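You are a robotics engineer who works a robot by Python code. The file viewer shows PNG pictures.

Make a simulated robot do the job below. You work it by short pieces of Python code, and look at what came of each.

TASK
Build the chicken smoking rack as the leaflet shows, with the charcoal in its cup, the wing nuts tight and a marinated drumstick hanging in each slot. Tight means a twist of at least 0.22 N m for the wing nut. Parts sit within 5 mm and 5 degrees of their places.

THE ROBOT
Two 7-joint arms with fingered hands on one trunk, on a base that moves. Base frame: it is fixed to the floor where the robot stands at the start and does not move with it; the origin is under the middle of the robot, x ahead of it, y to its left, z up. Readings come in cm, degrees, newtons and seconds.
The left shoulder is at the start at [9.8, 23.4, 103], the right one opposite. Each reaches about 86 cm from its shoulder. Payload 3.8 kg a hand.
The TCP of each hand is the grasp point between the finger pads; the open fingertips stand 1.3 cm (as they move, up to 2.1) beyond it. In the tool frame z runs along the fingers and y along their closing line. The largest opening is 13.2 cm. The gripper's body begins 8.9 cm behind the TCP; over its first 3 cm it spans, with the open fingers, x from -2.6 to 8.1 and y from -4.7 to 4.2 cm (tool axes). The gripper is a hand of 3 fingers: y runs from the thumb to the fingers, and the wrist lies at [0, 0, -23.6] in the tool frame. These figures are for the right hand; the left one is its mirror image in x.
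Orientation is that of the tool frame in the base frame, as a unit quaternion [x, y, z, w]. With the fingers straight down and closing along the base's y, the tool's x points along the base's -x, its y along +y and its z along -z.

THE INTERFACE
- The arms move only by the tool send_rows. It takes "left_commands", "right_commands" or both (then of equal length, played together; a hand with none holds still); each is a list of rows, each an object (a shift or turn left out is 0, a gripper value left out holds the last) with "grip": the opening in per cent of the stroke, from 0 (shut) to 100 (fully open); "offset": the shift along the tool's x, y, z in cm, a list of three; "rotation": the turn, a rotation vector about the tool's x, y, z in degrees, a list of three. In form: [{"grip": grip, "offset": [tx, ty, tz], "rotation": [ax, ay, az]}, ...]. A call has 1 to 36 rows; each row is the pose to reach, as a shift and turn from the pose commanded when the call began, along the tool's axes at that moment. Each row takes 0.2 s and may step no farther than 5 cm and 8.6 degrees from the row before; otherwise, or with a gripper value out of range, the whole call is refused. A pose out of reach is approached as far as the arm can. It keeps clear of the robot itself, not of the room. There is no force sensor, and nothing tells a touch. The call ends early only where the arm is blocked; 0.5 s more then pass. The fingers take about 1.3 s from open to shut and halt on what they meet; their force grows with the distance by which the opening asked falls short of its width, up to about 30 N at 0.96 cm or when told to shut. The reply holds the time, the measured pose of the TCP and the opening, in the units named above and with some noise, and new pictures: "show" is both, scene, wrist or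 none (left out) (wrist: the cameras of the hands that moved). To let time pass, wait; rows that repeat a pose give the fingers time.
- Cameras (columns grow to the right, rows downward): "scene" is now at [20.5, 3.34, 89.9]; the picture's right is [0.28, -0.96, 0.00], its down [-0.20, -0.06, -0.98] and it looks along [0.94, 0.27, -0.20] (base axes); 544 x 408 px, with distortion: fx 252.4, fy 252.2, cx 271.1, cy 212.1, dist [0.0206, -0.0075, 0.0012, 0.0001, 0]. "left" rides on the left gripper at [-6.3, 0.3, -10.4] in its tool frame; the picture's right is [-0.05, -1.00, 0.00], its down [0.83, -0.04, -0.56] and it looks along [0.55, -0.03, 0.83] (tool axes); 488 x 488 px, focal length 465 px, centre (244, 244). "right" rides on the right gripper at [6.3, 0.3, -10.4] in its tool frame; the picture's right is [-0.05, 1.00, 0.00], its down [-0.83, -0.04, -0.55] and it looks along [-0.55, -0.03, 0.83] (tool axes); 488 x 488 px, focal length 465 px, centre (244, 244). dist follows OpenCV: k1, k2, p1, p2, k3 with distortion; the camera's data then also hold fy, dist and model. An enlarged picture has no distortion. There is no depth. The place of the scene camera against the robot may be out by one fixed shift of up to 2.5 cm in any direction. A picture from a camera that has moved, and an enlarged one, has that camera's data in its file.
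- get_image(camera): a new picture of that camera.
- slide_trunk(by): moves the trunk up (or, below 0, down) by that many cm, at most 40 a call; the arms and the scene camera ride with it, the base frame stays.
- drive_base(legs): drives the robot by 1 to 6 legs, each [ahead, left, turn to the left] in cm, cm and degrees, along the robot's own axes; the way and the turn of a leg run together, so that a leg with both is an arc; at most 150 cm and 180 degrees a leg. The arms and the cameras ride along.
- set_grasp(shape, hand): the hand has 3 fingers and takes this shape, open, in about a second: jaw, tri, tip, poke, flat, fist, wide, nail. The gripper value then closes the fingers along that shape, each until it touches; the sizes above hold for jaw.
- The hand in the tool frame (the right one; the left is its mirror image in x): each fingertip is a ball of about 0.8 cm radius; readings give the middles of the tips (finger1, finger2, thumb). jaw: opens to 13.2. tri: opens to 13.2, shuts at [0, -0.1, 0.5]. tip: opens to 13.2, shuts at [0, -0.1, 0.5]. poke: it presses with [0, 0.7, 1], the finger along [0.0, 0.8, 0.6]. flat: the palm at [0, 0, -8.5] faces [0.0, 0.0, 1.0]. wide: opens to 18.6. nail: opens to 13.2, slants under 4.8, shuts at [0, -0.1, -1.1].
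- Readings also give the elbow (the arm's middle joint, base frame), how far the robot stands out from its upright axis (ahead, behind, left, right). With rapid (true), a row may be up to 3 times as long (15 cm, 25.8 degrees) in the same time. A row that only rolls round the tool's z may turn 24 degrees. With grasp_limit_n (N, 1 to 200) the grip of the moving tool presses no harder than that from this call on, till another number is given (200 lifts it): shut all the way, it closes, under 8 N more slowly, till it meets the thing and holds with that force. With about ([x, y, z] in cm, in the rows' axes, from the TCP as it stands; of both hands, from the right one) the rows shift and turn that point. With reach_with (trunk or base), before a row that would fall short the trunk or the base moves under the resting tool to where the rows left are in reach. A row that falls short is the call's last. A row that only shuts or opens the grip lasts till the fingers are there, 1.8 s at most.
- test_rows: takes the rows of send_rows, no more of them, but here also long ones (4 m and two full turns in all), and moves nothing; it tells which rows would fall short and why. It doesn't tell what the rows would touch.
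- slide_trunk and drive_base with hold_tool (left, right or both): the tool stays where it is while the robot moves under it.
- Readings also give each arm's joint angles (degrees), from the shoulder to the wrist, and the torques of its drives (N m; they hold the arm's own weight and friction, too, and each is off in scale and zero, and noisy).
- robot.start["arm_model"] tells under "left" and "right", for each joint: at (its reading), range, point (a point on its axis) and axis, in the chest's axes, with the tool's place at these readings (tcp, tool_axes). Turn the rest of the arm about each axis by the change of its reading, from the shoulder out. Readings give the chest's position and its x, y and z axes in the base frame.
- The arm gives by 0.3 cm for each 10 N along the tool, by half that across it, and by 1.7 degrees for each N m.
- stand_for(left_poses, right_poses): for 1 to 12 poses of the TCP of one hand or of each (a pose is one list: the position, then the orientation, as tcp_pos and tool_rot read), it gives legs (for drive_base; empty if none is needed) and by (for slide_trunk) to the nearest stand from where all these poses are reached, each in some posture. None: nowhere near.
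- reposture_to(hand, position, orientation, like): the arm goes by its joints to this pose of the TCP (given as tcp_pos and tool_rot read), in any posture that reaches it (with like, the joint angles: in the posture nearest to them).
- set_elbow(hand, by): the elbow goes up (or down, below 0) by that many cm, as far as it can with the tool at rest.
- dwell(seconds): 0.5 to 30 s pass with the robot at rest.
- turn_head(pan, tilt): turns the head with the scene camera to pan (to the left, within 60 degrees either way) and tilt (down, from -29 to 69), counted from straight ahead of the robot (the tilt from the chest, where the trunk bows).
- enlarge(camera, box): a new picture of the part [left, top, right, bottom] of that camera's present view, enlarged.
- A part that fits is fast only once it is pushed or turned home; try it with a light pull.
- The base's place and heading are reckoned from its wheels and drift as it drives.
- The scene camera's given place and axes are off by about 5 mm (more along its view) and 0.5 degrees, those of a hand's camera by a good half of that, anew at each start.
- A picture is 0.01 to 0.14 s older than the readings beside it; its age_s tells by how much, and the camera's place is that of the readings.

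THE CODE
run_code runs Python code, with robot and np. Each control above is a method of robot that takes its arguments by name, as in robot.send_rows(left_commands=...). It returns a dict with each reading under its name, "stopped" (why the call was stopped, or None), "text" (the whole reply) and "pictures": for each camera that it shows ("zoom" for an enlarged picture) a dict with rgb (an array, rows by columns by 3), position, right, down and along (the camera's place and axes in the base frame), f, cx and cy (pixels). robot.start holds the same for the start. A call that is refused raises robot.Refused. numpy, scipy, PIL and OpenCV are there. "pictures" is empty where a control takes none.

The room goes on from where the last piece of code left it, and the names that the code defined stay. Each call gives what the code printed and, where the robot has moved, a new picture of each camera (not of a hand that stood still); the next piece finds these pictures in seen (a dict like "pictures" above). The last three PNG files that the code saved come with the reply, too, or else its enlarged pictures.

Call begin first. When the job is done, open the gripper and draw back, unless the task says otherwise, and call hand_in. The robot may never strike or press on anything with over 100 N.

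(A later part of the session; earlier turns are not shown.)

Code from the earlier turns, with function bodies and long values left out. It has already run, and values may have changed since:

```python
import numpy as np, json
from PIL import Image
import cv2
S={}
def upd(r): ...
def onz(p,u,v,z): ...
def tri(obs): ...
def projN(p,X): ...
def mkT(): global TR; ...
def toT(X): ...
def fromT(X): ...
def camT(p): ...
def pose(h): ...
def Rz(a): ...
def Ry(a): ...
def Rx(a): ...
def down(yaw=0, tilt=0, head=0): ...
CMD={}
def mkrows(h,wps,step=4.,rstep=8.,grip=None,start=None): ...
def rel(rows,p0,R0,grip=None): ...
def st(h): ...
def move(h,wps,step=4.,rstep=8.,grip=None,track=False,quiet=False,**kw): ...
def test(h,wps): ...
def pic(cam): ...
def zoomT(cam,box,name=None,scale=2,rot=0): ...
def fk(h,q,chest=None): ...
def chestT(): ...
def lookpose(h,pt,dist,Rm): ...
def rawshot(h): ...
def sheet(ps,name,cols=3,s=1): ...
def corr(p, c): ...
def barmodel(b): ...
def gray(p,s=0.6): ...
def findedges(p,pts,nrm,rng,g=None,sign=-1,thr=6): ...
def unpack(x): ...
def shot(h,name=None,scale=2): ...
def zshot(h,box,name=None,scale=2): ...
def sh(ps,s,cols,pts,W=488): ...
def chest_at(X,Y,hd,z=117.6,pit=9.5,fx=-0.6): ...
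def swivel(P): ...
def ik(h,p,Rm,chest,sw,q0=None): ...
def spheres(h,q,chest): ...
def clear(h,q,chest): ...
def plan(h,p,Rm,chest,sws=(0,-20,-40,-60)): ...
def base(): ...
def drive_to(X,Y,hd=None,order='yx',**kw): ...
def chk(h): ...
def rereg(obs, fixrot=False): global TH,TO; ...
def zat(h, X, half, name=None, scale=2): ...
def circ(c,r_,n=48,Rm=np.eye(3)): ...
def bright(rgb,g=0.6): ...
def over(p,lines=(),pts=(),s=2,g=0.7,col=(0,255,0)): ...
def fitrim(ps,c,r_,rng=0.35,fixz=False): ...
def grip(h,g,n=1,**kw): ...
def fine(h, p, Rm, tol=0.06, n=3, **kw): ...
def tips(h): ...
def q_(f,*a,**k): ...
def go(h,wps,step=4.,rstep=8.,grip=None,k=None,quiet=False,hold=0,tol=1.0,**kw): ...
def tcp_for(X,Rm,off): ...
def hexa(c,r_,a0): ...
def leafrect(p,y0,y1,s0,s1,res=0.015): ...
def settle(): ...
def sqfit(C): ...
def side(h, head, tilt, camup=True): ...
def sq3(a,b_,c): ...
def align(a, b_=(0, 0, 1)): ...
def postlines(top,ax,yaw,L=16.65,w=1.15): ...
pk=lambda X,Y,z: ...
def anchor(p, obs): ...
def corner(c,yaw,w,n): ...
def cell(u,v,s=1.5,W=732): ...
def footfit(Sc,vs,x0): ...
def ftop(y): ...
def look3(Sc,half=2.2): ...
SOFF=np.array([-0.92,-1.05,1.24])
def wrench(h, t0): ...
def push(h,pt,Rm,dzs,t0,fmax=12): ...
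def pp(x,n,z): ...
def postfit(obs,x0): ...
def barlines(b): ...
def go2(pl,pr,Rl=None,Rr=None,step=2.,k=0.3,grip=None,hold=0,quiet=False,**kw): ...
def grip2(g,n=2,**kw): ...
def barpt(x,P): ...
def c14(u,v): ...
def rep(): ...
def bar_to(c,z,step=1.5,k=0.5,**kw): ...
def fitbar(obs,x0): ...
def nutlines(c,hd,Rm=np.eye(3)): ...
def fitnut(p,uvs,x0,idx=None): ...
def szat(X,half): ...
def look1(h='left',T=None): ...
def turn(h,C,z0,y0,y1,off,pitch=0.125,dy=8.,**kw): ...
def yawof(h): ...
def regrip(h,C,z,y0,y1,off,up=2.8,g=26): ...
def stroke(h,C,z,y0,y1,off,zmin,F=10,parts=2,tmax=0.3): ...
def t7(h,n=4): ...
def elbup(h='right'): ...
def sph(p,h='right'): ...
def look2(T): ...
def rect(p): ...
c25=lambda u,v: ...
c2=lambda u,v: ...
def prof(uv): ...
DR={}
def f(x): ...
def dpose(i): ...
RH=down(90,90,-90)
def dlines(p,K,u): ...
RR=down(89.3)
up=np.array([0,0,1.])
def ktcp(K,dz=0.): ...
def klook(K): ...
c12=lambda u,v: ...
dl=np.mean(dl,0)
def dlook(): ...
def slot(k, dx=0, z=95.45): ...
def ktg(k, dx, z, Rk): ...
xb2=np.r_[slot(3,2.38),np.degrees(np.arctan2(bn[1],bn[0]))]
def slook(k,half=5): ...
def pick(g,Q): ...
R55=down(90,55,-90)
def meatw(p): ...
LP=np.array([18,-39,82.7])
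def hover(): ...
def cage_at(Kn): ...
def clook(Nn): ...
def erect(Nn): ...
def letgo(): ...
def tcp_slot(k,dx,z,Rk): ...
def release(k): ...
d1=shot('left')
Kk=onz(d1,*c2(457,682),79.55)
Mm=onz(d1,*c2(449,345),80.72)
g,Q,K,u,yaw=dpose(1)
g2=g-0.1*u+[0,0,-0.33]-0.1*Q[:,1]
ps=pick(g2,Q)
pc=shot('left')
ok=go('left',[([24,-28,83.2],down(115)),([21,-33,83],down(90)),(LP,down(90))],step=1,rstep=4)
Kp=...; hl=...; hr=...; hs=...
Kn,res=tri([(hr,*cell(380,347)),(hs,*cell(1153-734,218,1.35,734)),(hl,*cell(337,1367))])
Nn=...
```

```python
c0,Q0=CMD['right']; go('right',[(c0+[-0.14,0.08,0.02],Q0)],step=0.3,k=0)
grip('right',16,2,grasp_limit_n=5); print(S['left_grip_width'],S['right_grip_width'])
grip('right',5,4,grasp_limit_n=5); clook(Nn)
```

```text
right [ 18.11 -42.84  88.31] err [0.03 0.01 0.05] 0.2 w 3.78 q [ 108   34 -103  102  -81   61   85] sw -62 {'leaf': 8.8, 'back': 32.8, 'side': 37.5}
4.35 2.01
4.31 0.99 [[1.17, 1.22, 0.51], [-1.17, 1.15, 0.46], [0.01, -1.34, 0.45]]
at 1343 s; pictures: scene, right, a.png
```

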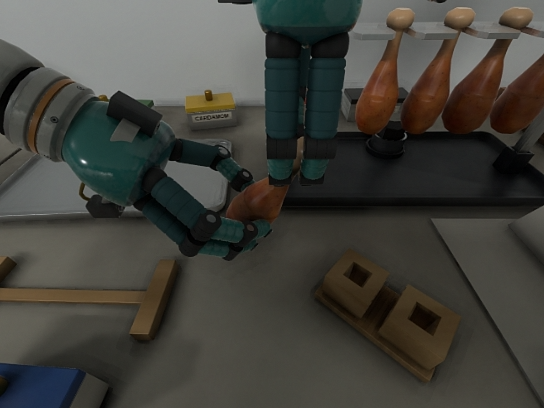

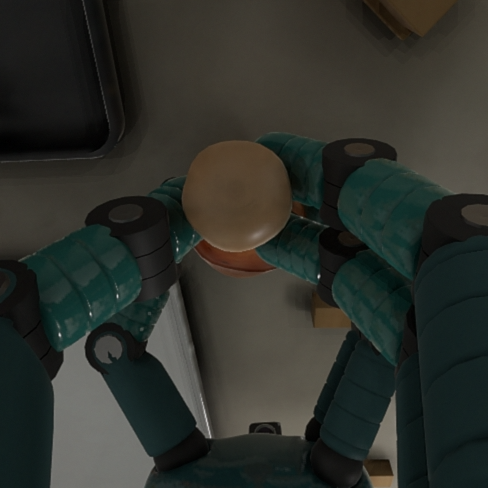

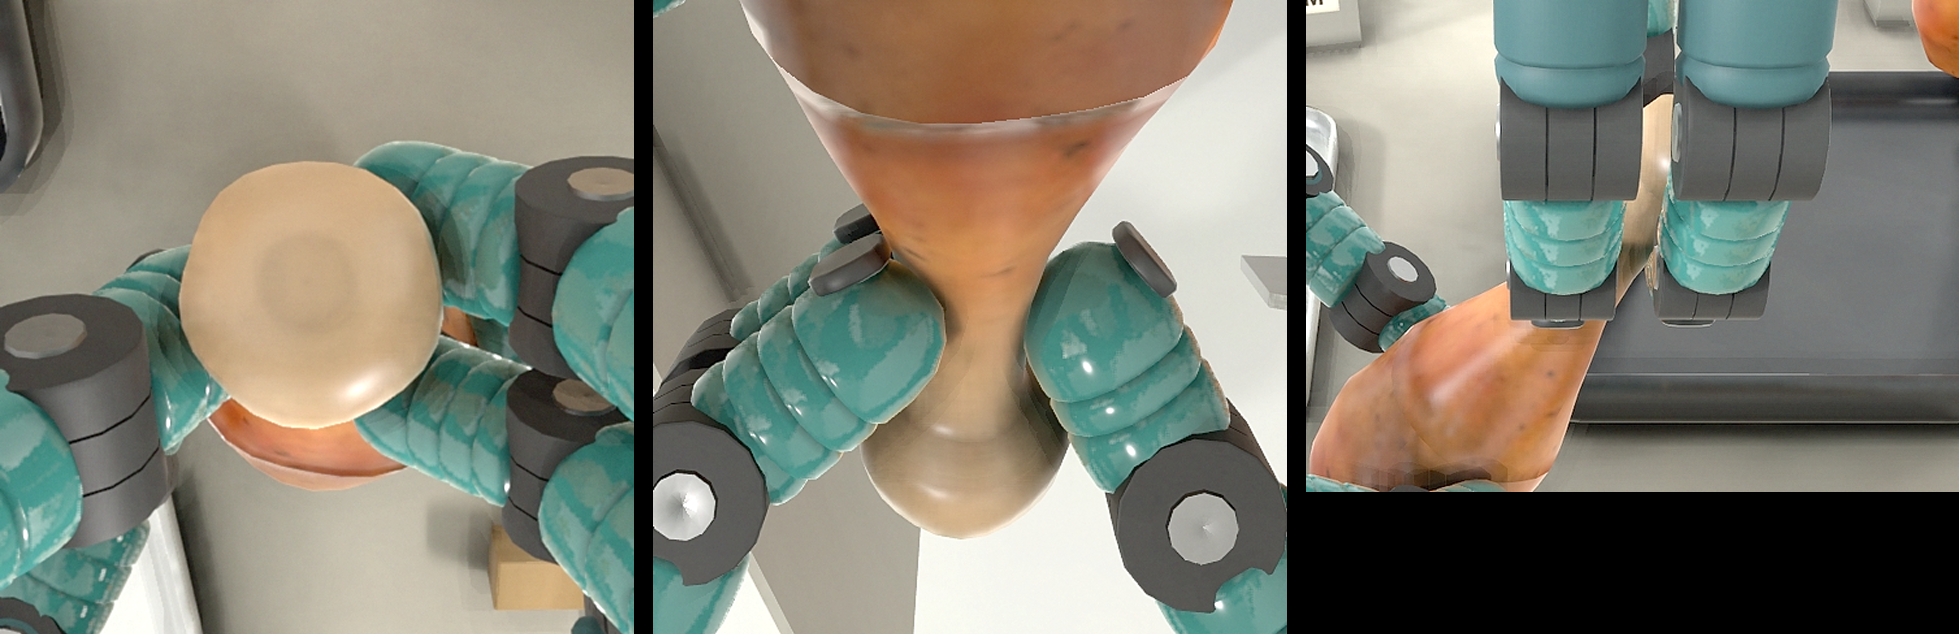

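```python
N2=erect(Nn); upd(robot.turn_head(pan=0,tilt=30)); clook(N2)
```

```text
0 True 4.26 0.99 [[1.17, 1.22, 0.51], [-1.17, 1.15, 0.46], [0.02, -1.11, 0.4]]
11 True 4.26 0.98 [[1.21, 1.19, 0.37], [-1.17, 1.15, 0.46], [0.02, -1.12, 0.33]]
22 True 4.31 0.94 [[1.19, 1.07, 0.41], [-1.25, 1.06, 0.52], [0.02, -1.12, 0.33]]
33 True 4.24 0.77 [[1.2, 1.23, 0.49], [-1.22, 1.01, 0.48], [-0.05, -1.29, 0.47]]
4.23 0.76 [[1.2, 1.23, 0.49], [-1.22, 1.01, 0.48], [-0.05, -1.29, 0.47]]
at 1349 s; pictures: scene, right, left, a.png
```

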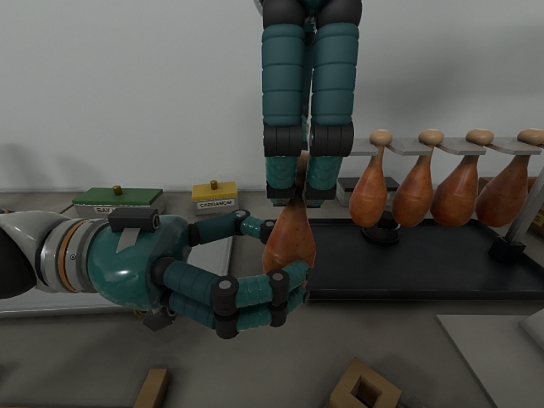

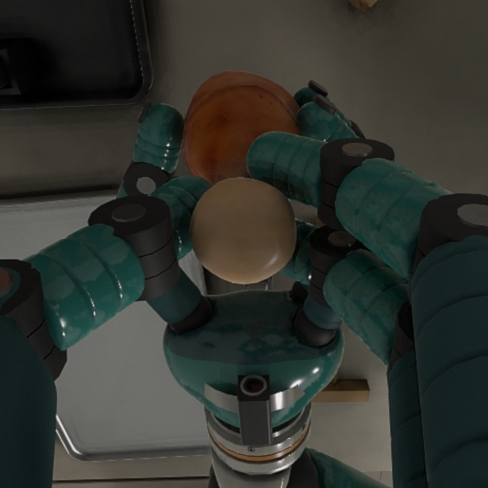

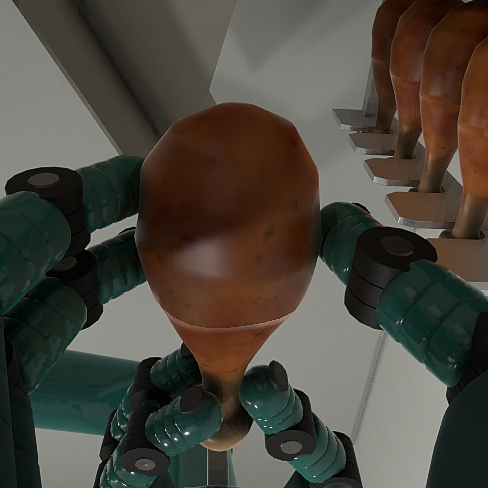

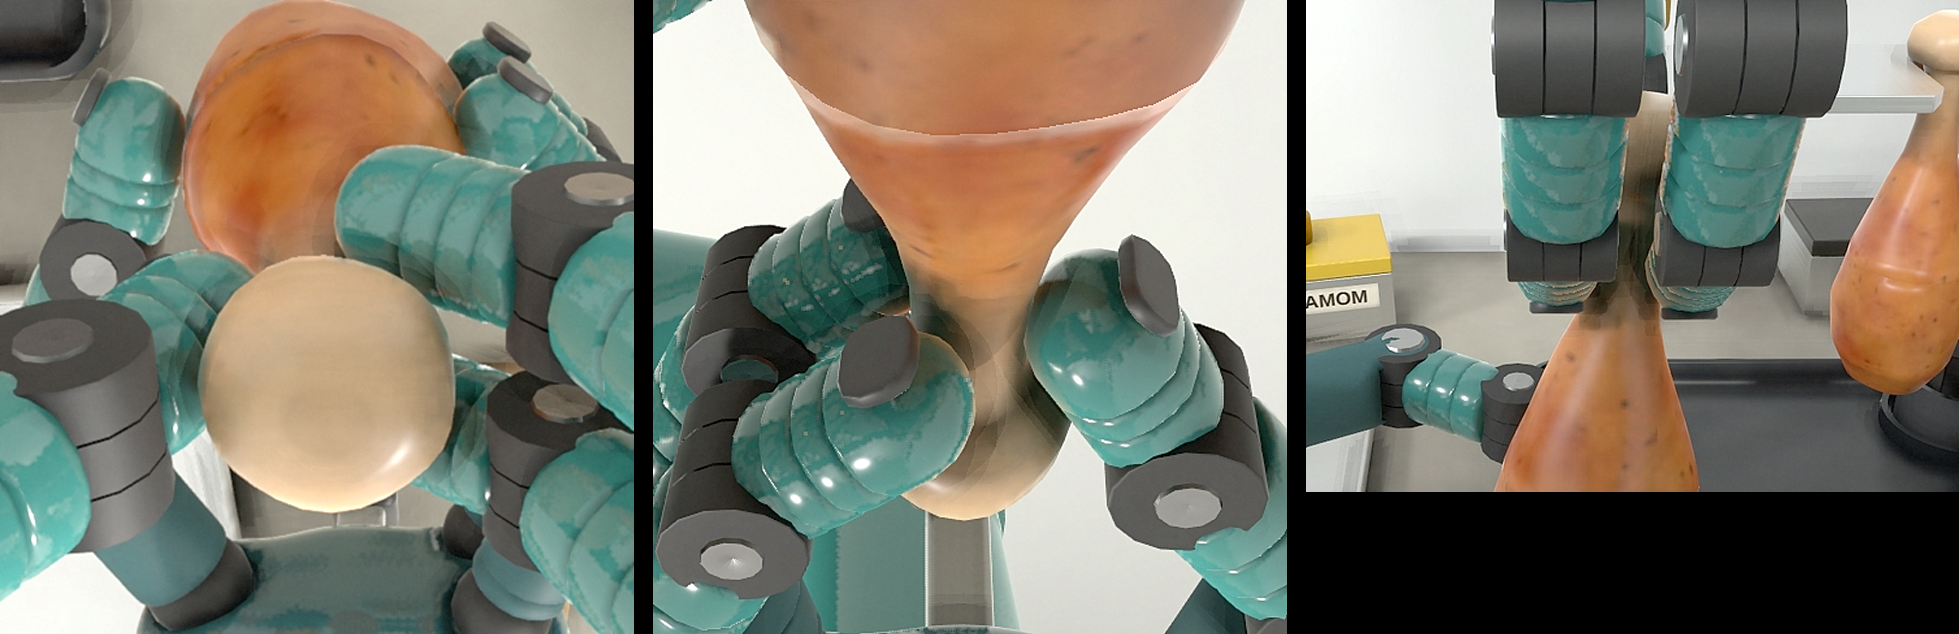

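```python
KOFF=np.array([0,0.25,-0.95]); letgo(); hr,hl,hs=dlook(); print(pose('right')[0])
```

```text
4.23 0.82 [[1.2, 1.23, 0.49], [-1.19, 0.8, 0.42], [0.05, -1.27, 0.38]]
0.74 [[1.18, 1.18, 0.56], [-1.14, 0.92, 0.49], [0.05, -1.24, 0.39]]
left [ 16.97 -36.24  94.07] err [-0.03 -0.24  0.07] 0.3 w 6.59 q [ 26  46 -30 100 -43  54   1] sw 119 {'leaf': 28.2, 'back': 33.9, 'side': 79.3}
[ 18.01 -42.91  96.76]
at 1355 s; pictures: scene, right, left, a.png
```

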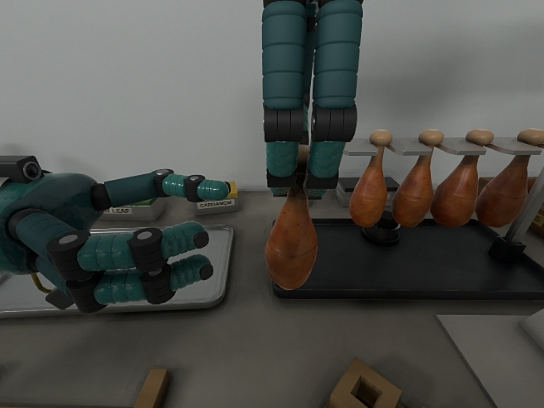

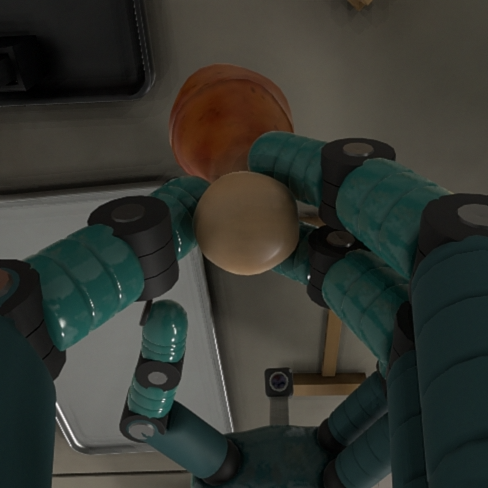

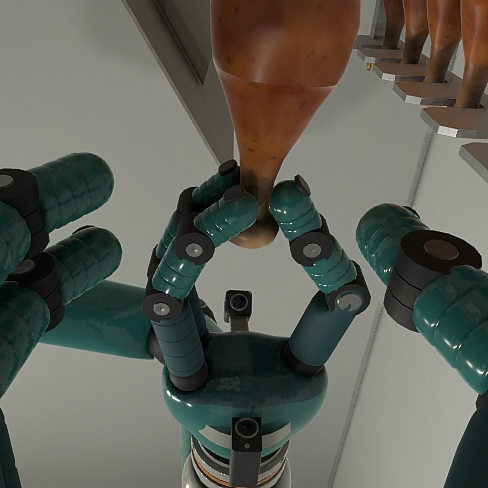

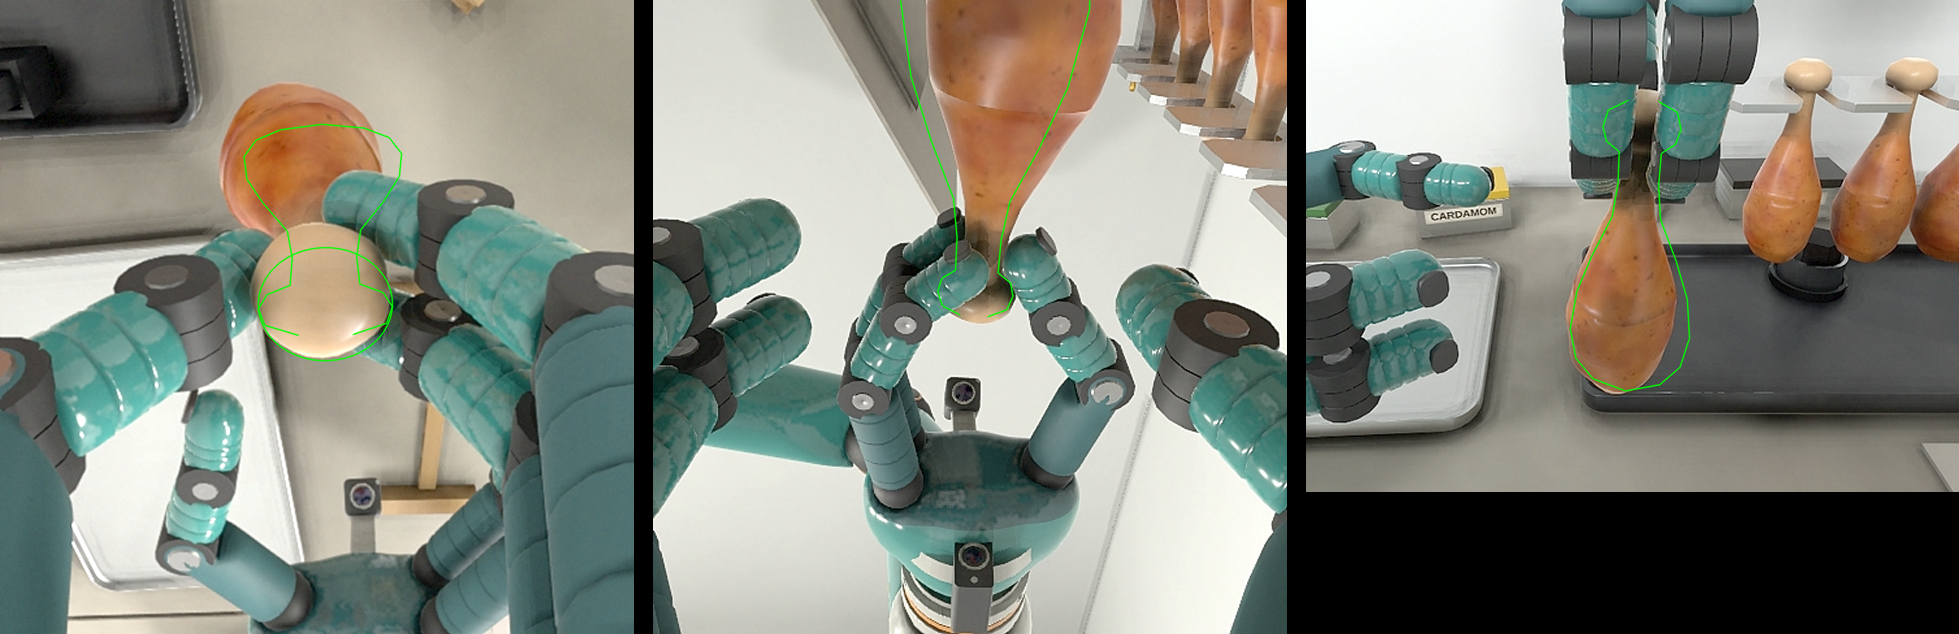

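```python
k=1; Rk=RR
go('right',[([20,-46.5,98.5],Rk),(tcp_slot(k,-6.8,98.5,Rk),Rk)],step=1.5)
go('right',[(tcp_slot(k,-4.8,97.3,Rk),Rk)],step=0.8,k=0.4)
upd(robot.turn_head(pan=-8,tilt=25))
hr,hs,hl=slook(k); print(S['right_grip_width'],S['right_fingertips'])
```

```text
right [ 24.3  -48.02  98.4 ] err [-0.01 -0.07 -0.1 ] 0.3 w 0.74 q [113  44 -98  94 -71  72  68] sw -64 {'leaf': 8.1, 'back': 26.5, 'side': 32.9}
right [ 26.37 -47.98  97.34] err [ 0.06 -0.02  0.04] 0.2 w 0.74 q [111  42 -98  89 -71  72  65] sw -64 {'leaf': 9.3, 'back': 24.5, 'side': 33.7}
0.74 [[1.18, 1.18, 0.56], [-1.14, 0.92, 0.49], [0.05, -1.24, 0.39]]
at 1359 s; pictures: scene, right, left, a.png
```

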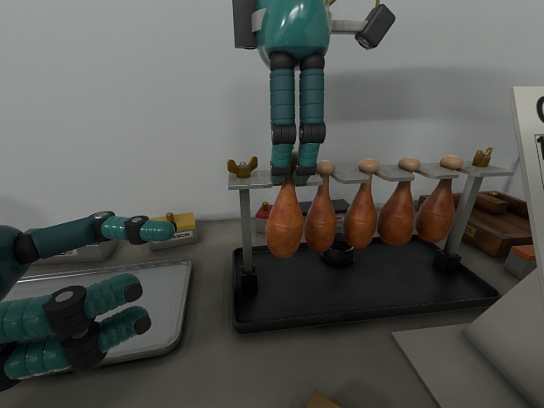

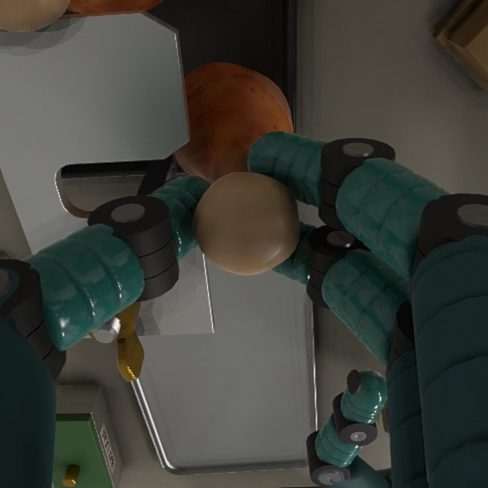

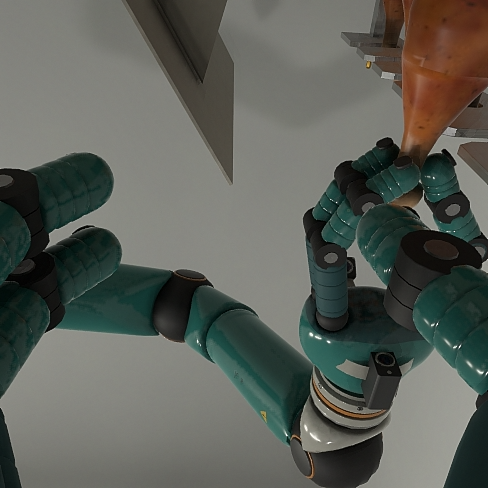

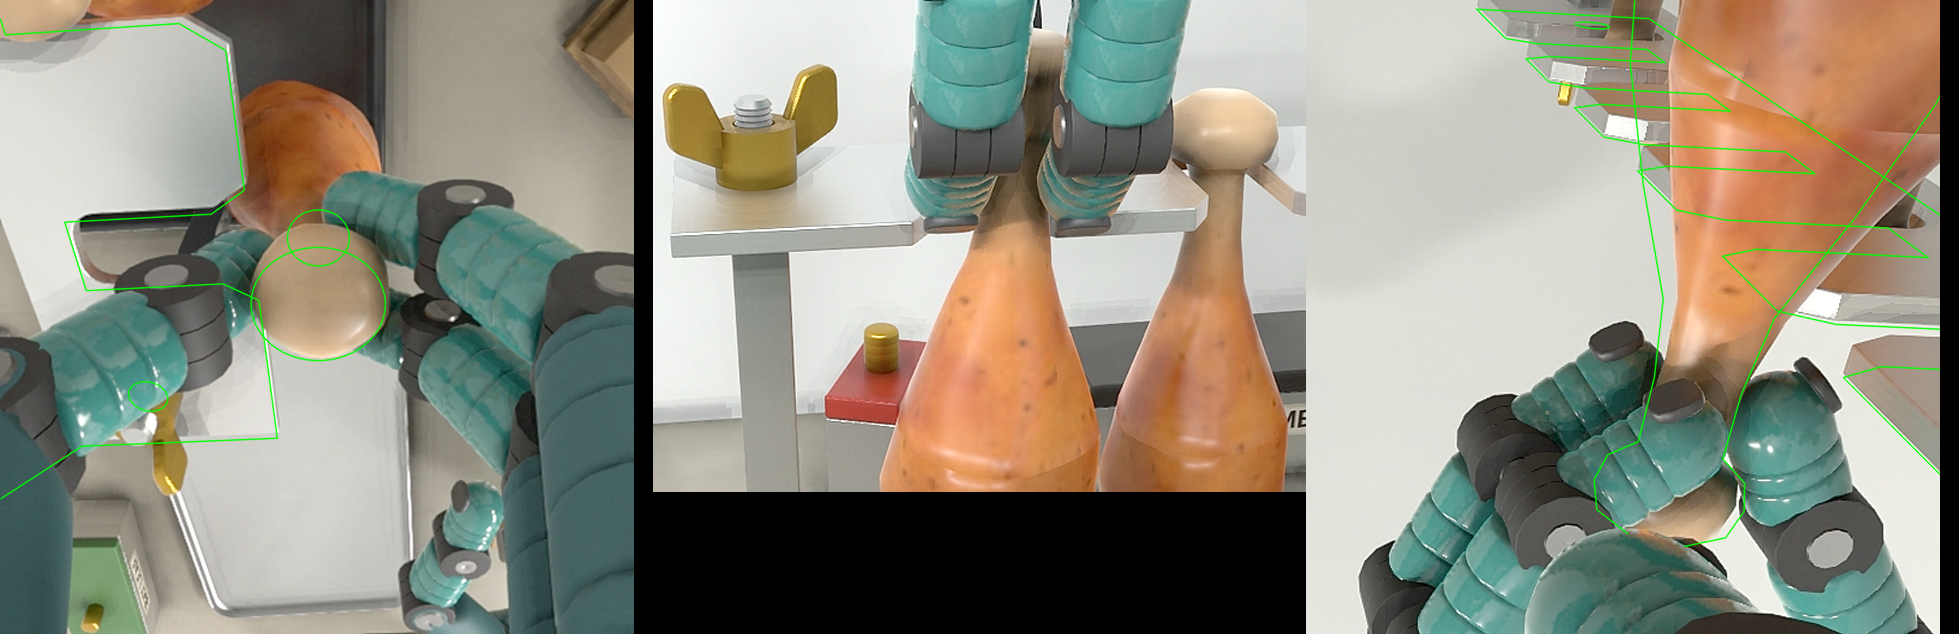

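```python
t0=np.array(S['right_joint torques'])
go('right',[(tcp_slot(k,-4.3,97.15,Rk),Rk),(tcp_slot(k,-1.8,97.15,Rk),Rk)],step=0.3,k=0.3); print(wrench('right',t0).round(1))
hr,hs,hl=slook(k); print(S['right_grip_width'],S['right_fingertips'])
```

```text
right [ 29.37 -47.95  97.27] err [0.06 0.03 0.12] 0.2 w 0.74 q [110  39 -97  80 -70  74  60] sw -65 {'leaf': 11.7, 'back': 21.6, 'side': 35.0}
[ 0.3  0.1 -1.2]
0.74 [[1.18, 1.18, 0.56], [-1.14, 0.92, 0.49], [0.05, -1.24, 0.39]]
at 1362 s; pictures: scene, right, a.png
```

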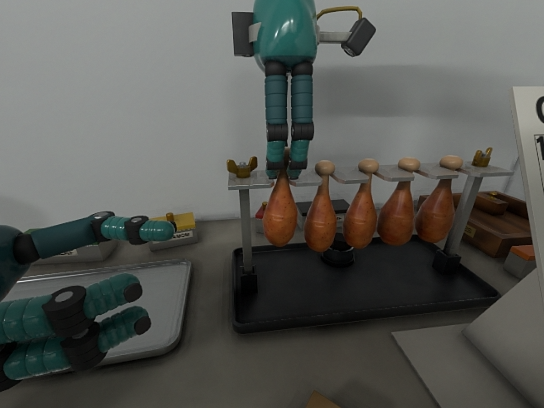

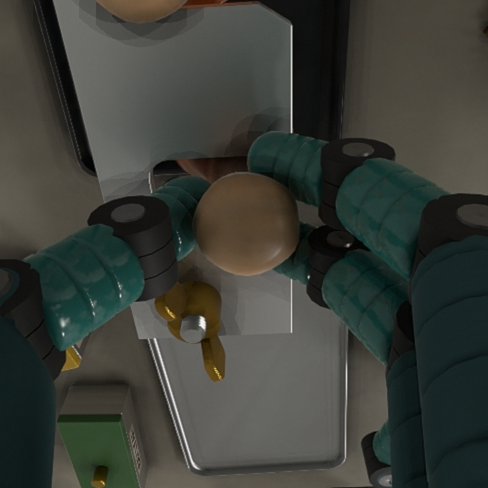

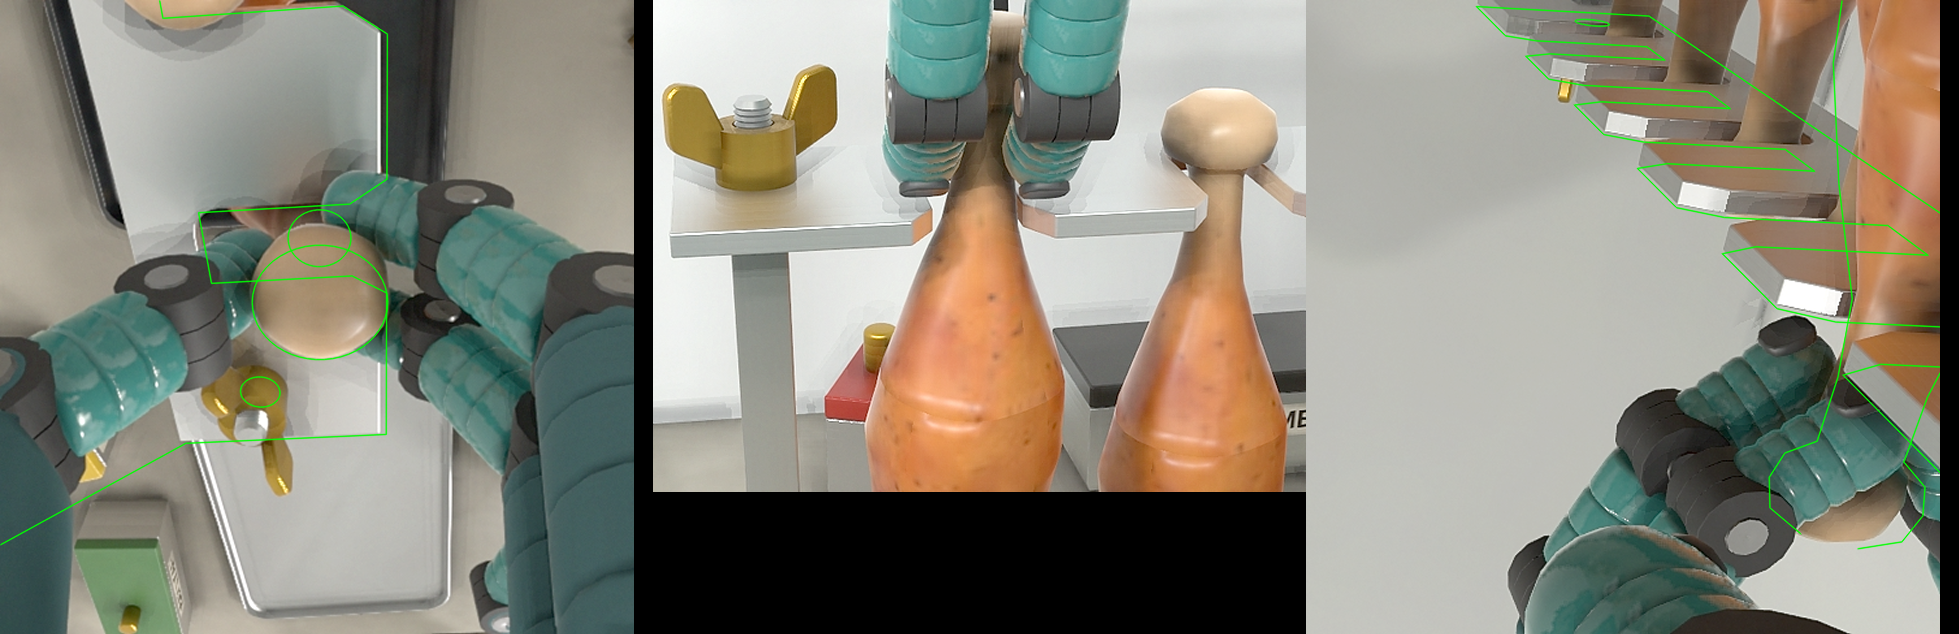

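```python
for dx in (-0.9,0.0):
    go('right',[(tcp_slot(k,dx,97.13,Rk),Rk)],step=0.25,k=0.3); w=wrench('right',t0); print(w.round(1))
    if np.linalg.norm(w[:2])>3.5: break
hr,hs,hl=slook(k); print(S['right_grip_width'],S['right_fingertips'])
```

```text
right [ 30.2  -48.06  97.11] err [-0.02 -0.07 -0.02] 0.4 w 0.74 q [110  38 -97  78 -70  75  58] sw -65 {'leaf': 12.5, 'back': 20.6, 'side': 35.4}
[ 0.2 -0.4 -0.8]
right [ 31.08 -48.12  97.06] err [-0.04 -0.12 -0.07] 0.5 w 0.74 q [109  37 -97  75 -70  75  56] sw -65 {'leaf': 13.4, 'back': 19.7, 'side': 36.0}
[-0.8  0.3 -1.3]
0.74 [[1.18, 1.18, 0.56], [-1.14, 0.92, 0.49], [0.05, -1.24, 0.39]]
at 1364 s; pictures: scene, right, a.png
```

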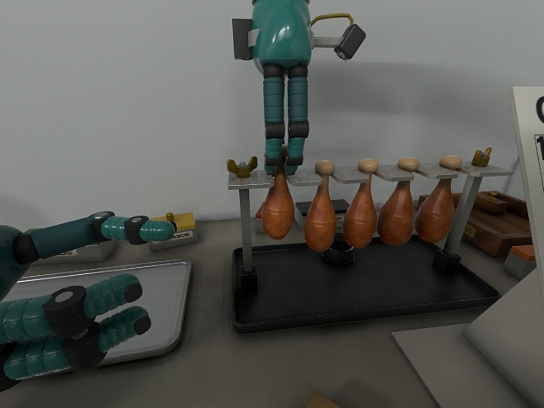

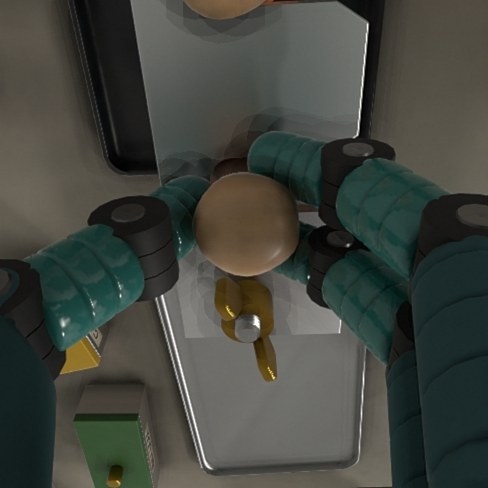

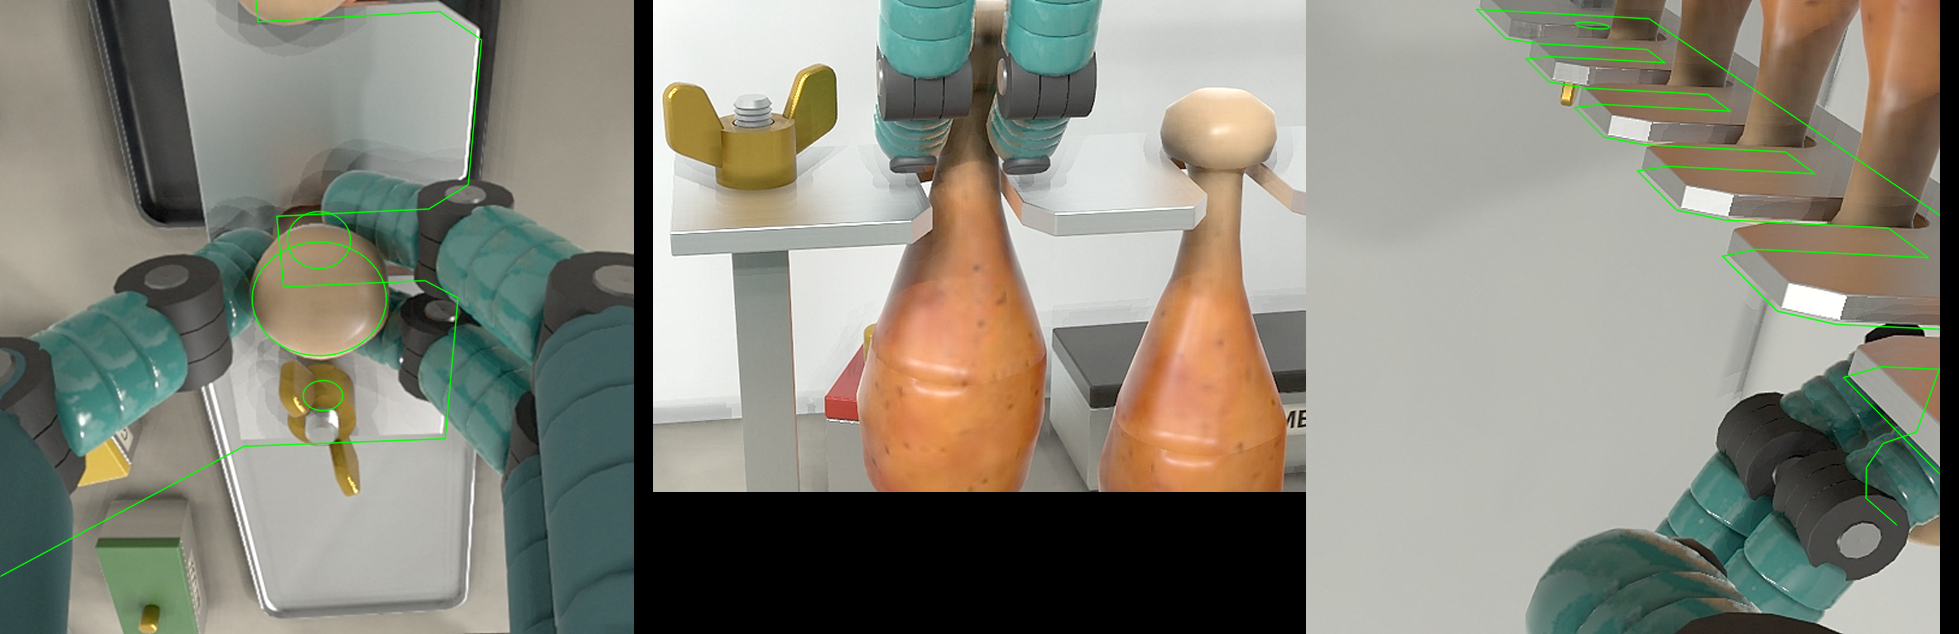

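```python
release(k); upd(robot.dwell(seconds=2)); hr,hs,hl=slook(k,7)
```

```text
0.12 [ 31.07 -48.11  97.04] [-0.03 -0.08  0.05] [ 1.  1. -0.] 0.74
9 1.13; 12 1.71; 15 1.99; 18 2.3; 24 3.13;
at 1373 s; pictures: scene, right, a.png
```

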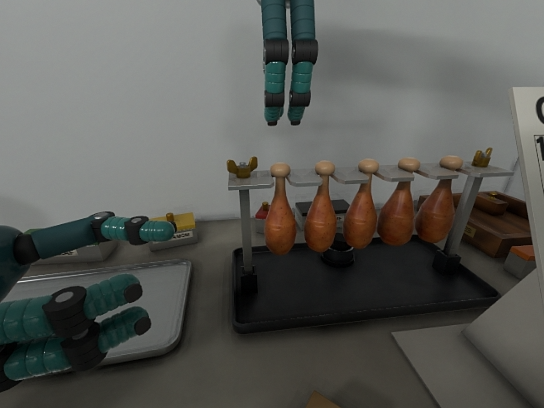

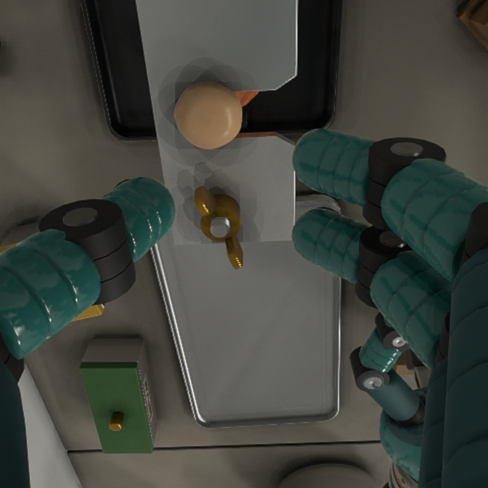

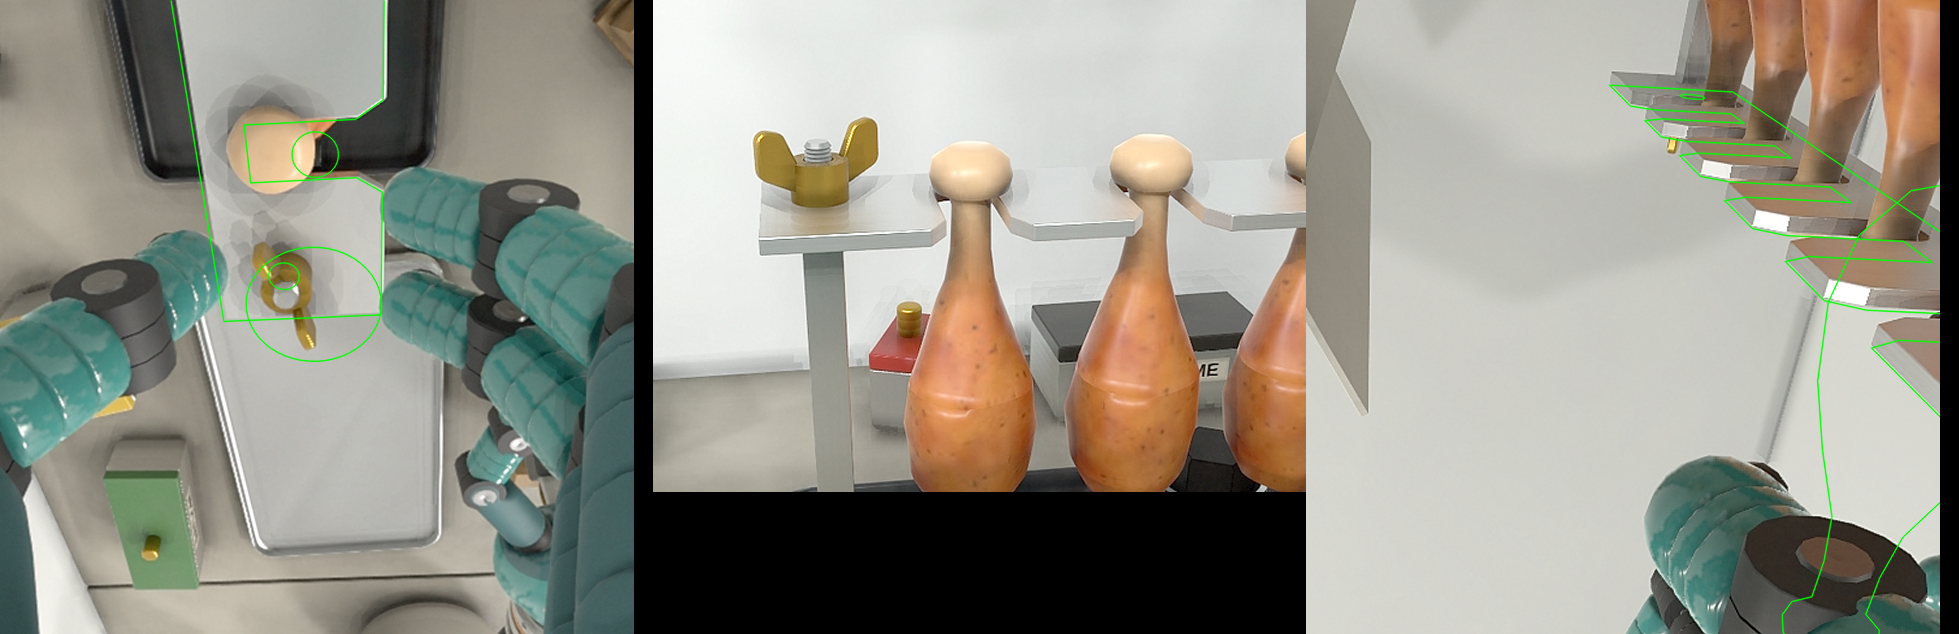

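```python
go('right',[(slot(1,0,108),RR)],step=2,quiet=True)
go('right',[(slot(3,0.5,109),RR)],step=2,grip=70,quiet=True); a1=shot('right')
go('right',[(slot(5,0.5,109),RR)],step=2); a2=shot('right')
L=barlines(xb2)+[circ(slot(k,0,96.2),1.25) for k in range(1,6)]
sheet([over(a1,L,s=2),over(a2,L,s=2)],'a.png',2)
```

```text
right [ 31.3  -70.23 108.98] err [ 0.12  0.03 -0.02] 0.2 w 9.16 q [113  66 -95  78 -67  89  33] sw -71 {'leaf': 13.5, 'back': 19.6, 'side': 22.3}
at 1377 s; pictures: scene, right, left, a.png
```

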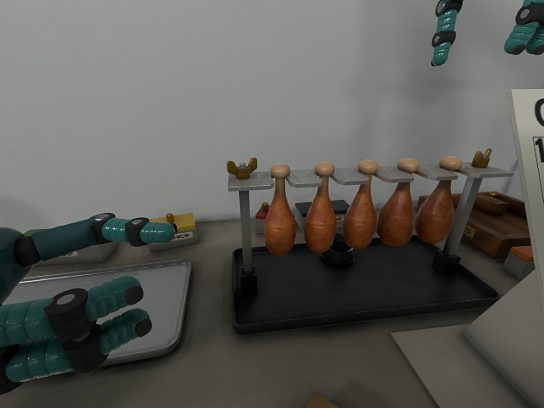

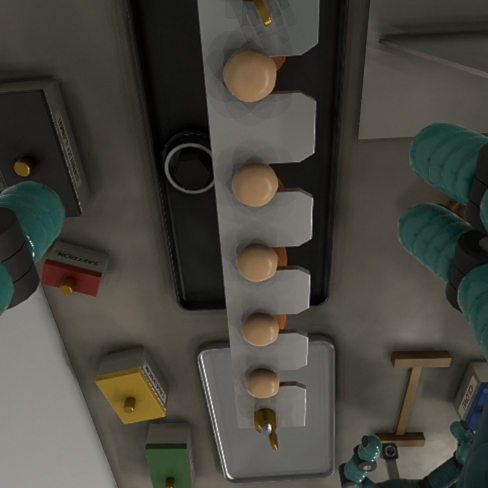

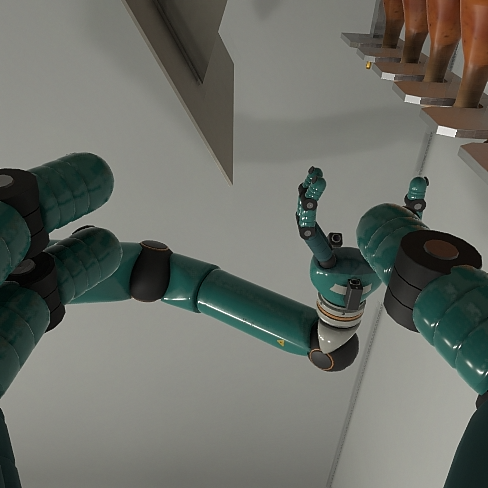

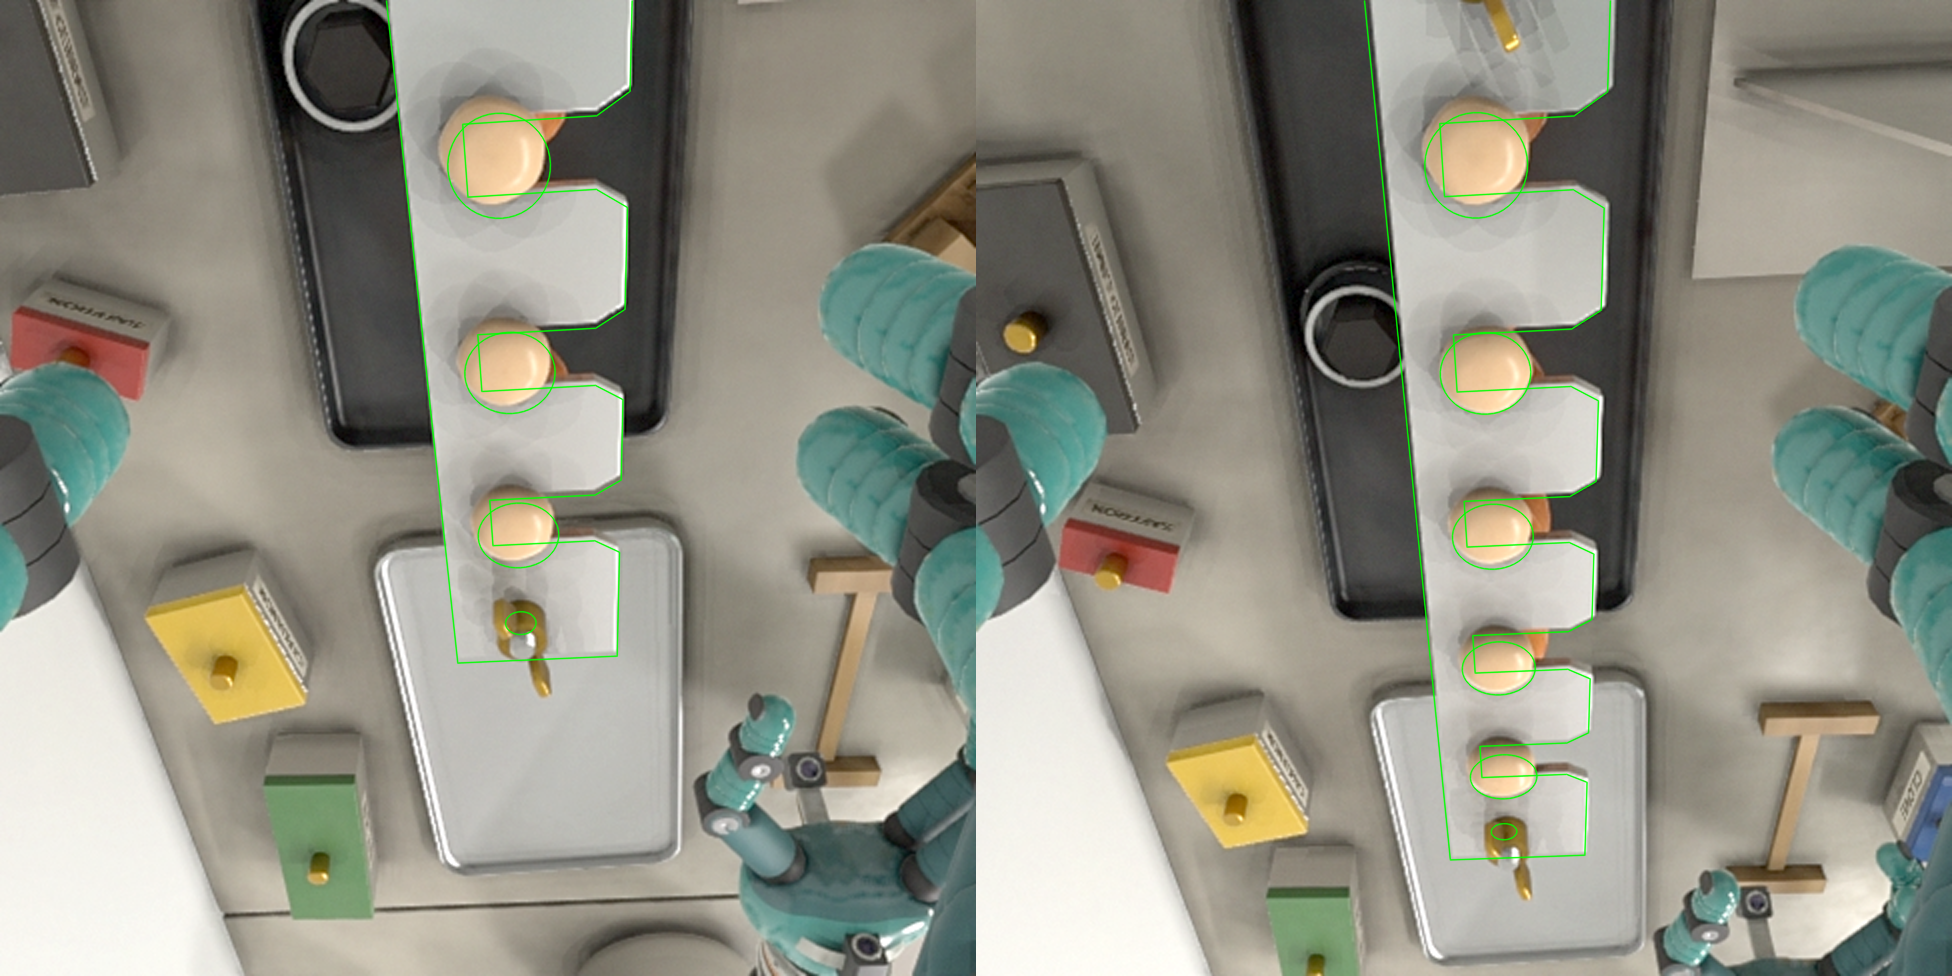

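```python
go('right',[(slot(3,0,110),RR),([22,-50,110],RR)],step=3)
go('left',[([19,-26,93],RH),([30.9,-24,89],R55)],step=2.5,grip=80)
upd(robot.turn_head(pan=-25,tilt=28))
hl=zat('left',[30.9,-55,88],13); hs=szat(slot(3,0,88.5),14); hs['position']=hs['position']-SOFF-dl
L=[dlines(hs,slot(k,0,96.2),up)[0] for k in range(1,6)]
sheet([over(hl,dlines(hl,slot(1,0,96.2),up),s=1.6),over(hs,L,s=2.1)],'a.png',2)
```

```text
right [ 21.84 -50.08 109.81] err [-0.16 -0.08 -0.19] 0.3 w 9.16 q [123  52 -93  97 -62  83  66] sw -66 {'leaf': 13.2, 'back': 29.0, 'side': 30.3}
left [ 30.84 -23.83  89.08] err [-0.06  0.17  0.08] 0.6 w 10.47 q [ 53  53 -42  69 -58  72   8] sw 107 {'leaf': 41.7, 'back': 19.9, 'side': 88.4}
at 1383 s; pictures: scene, right, left
```

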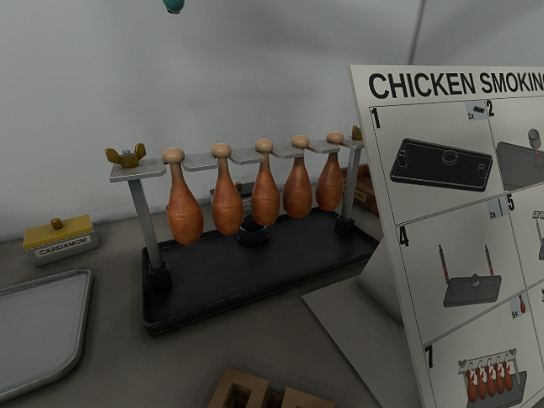

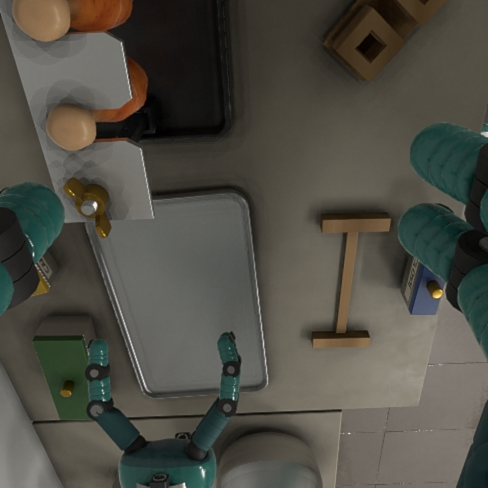

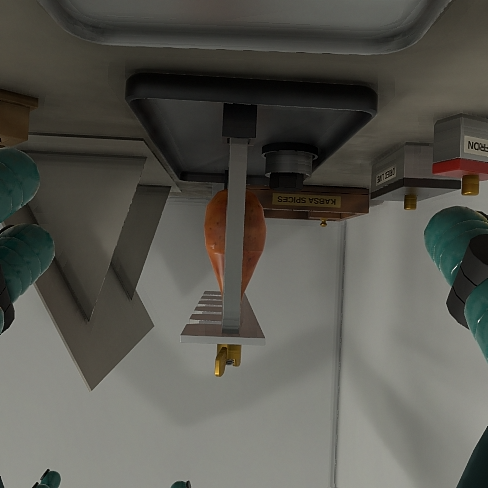

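```python
sheet([over(hl,dlines(hl,slot(1,0,96.2),up),s=1.4),over(hs,L,s=1.75)],'a.png',2)
upd(robot.turn_head(pan=-58,tilt=35))
p=robot.get_image(camera='scene')['pictures']['scene']
Image.fromarray(cv2.resize(bright(p['rgb'],0.7),None,fx=2.2,fy=2.2,interpolation=cv2.INTER_CUBIC)).save('b.png')
```

```text
at 1385 s; pictures: scene, a.png, b.png
```

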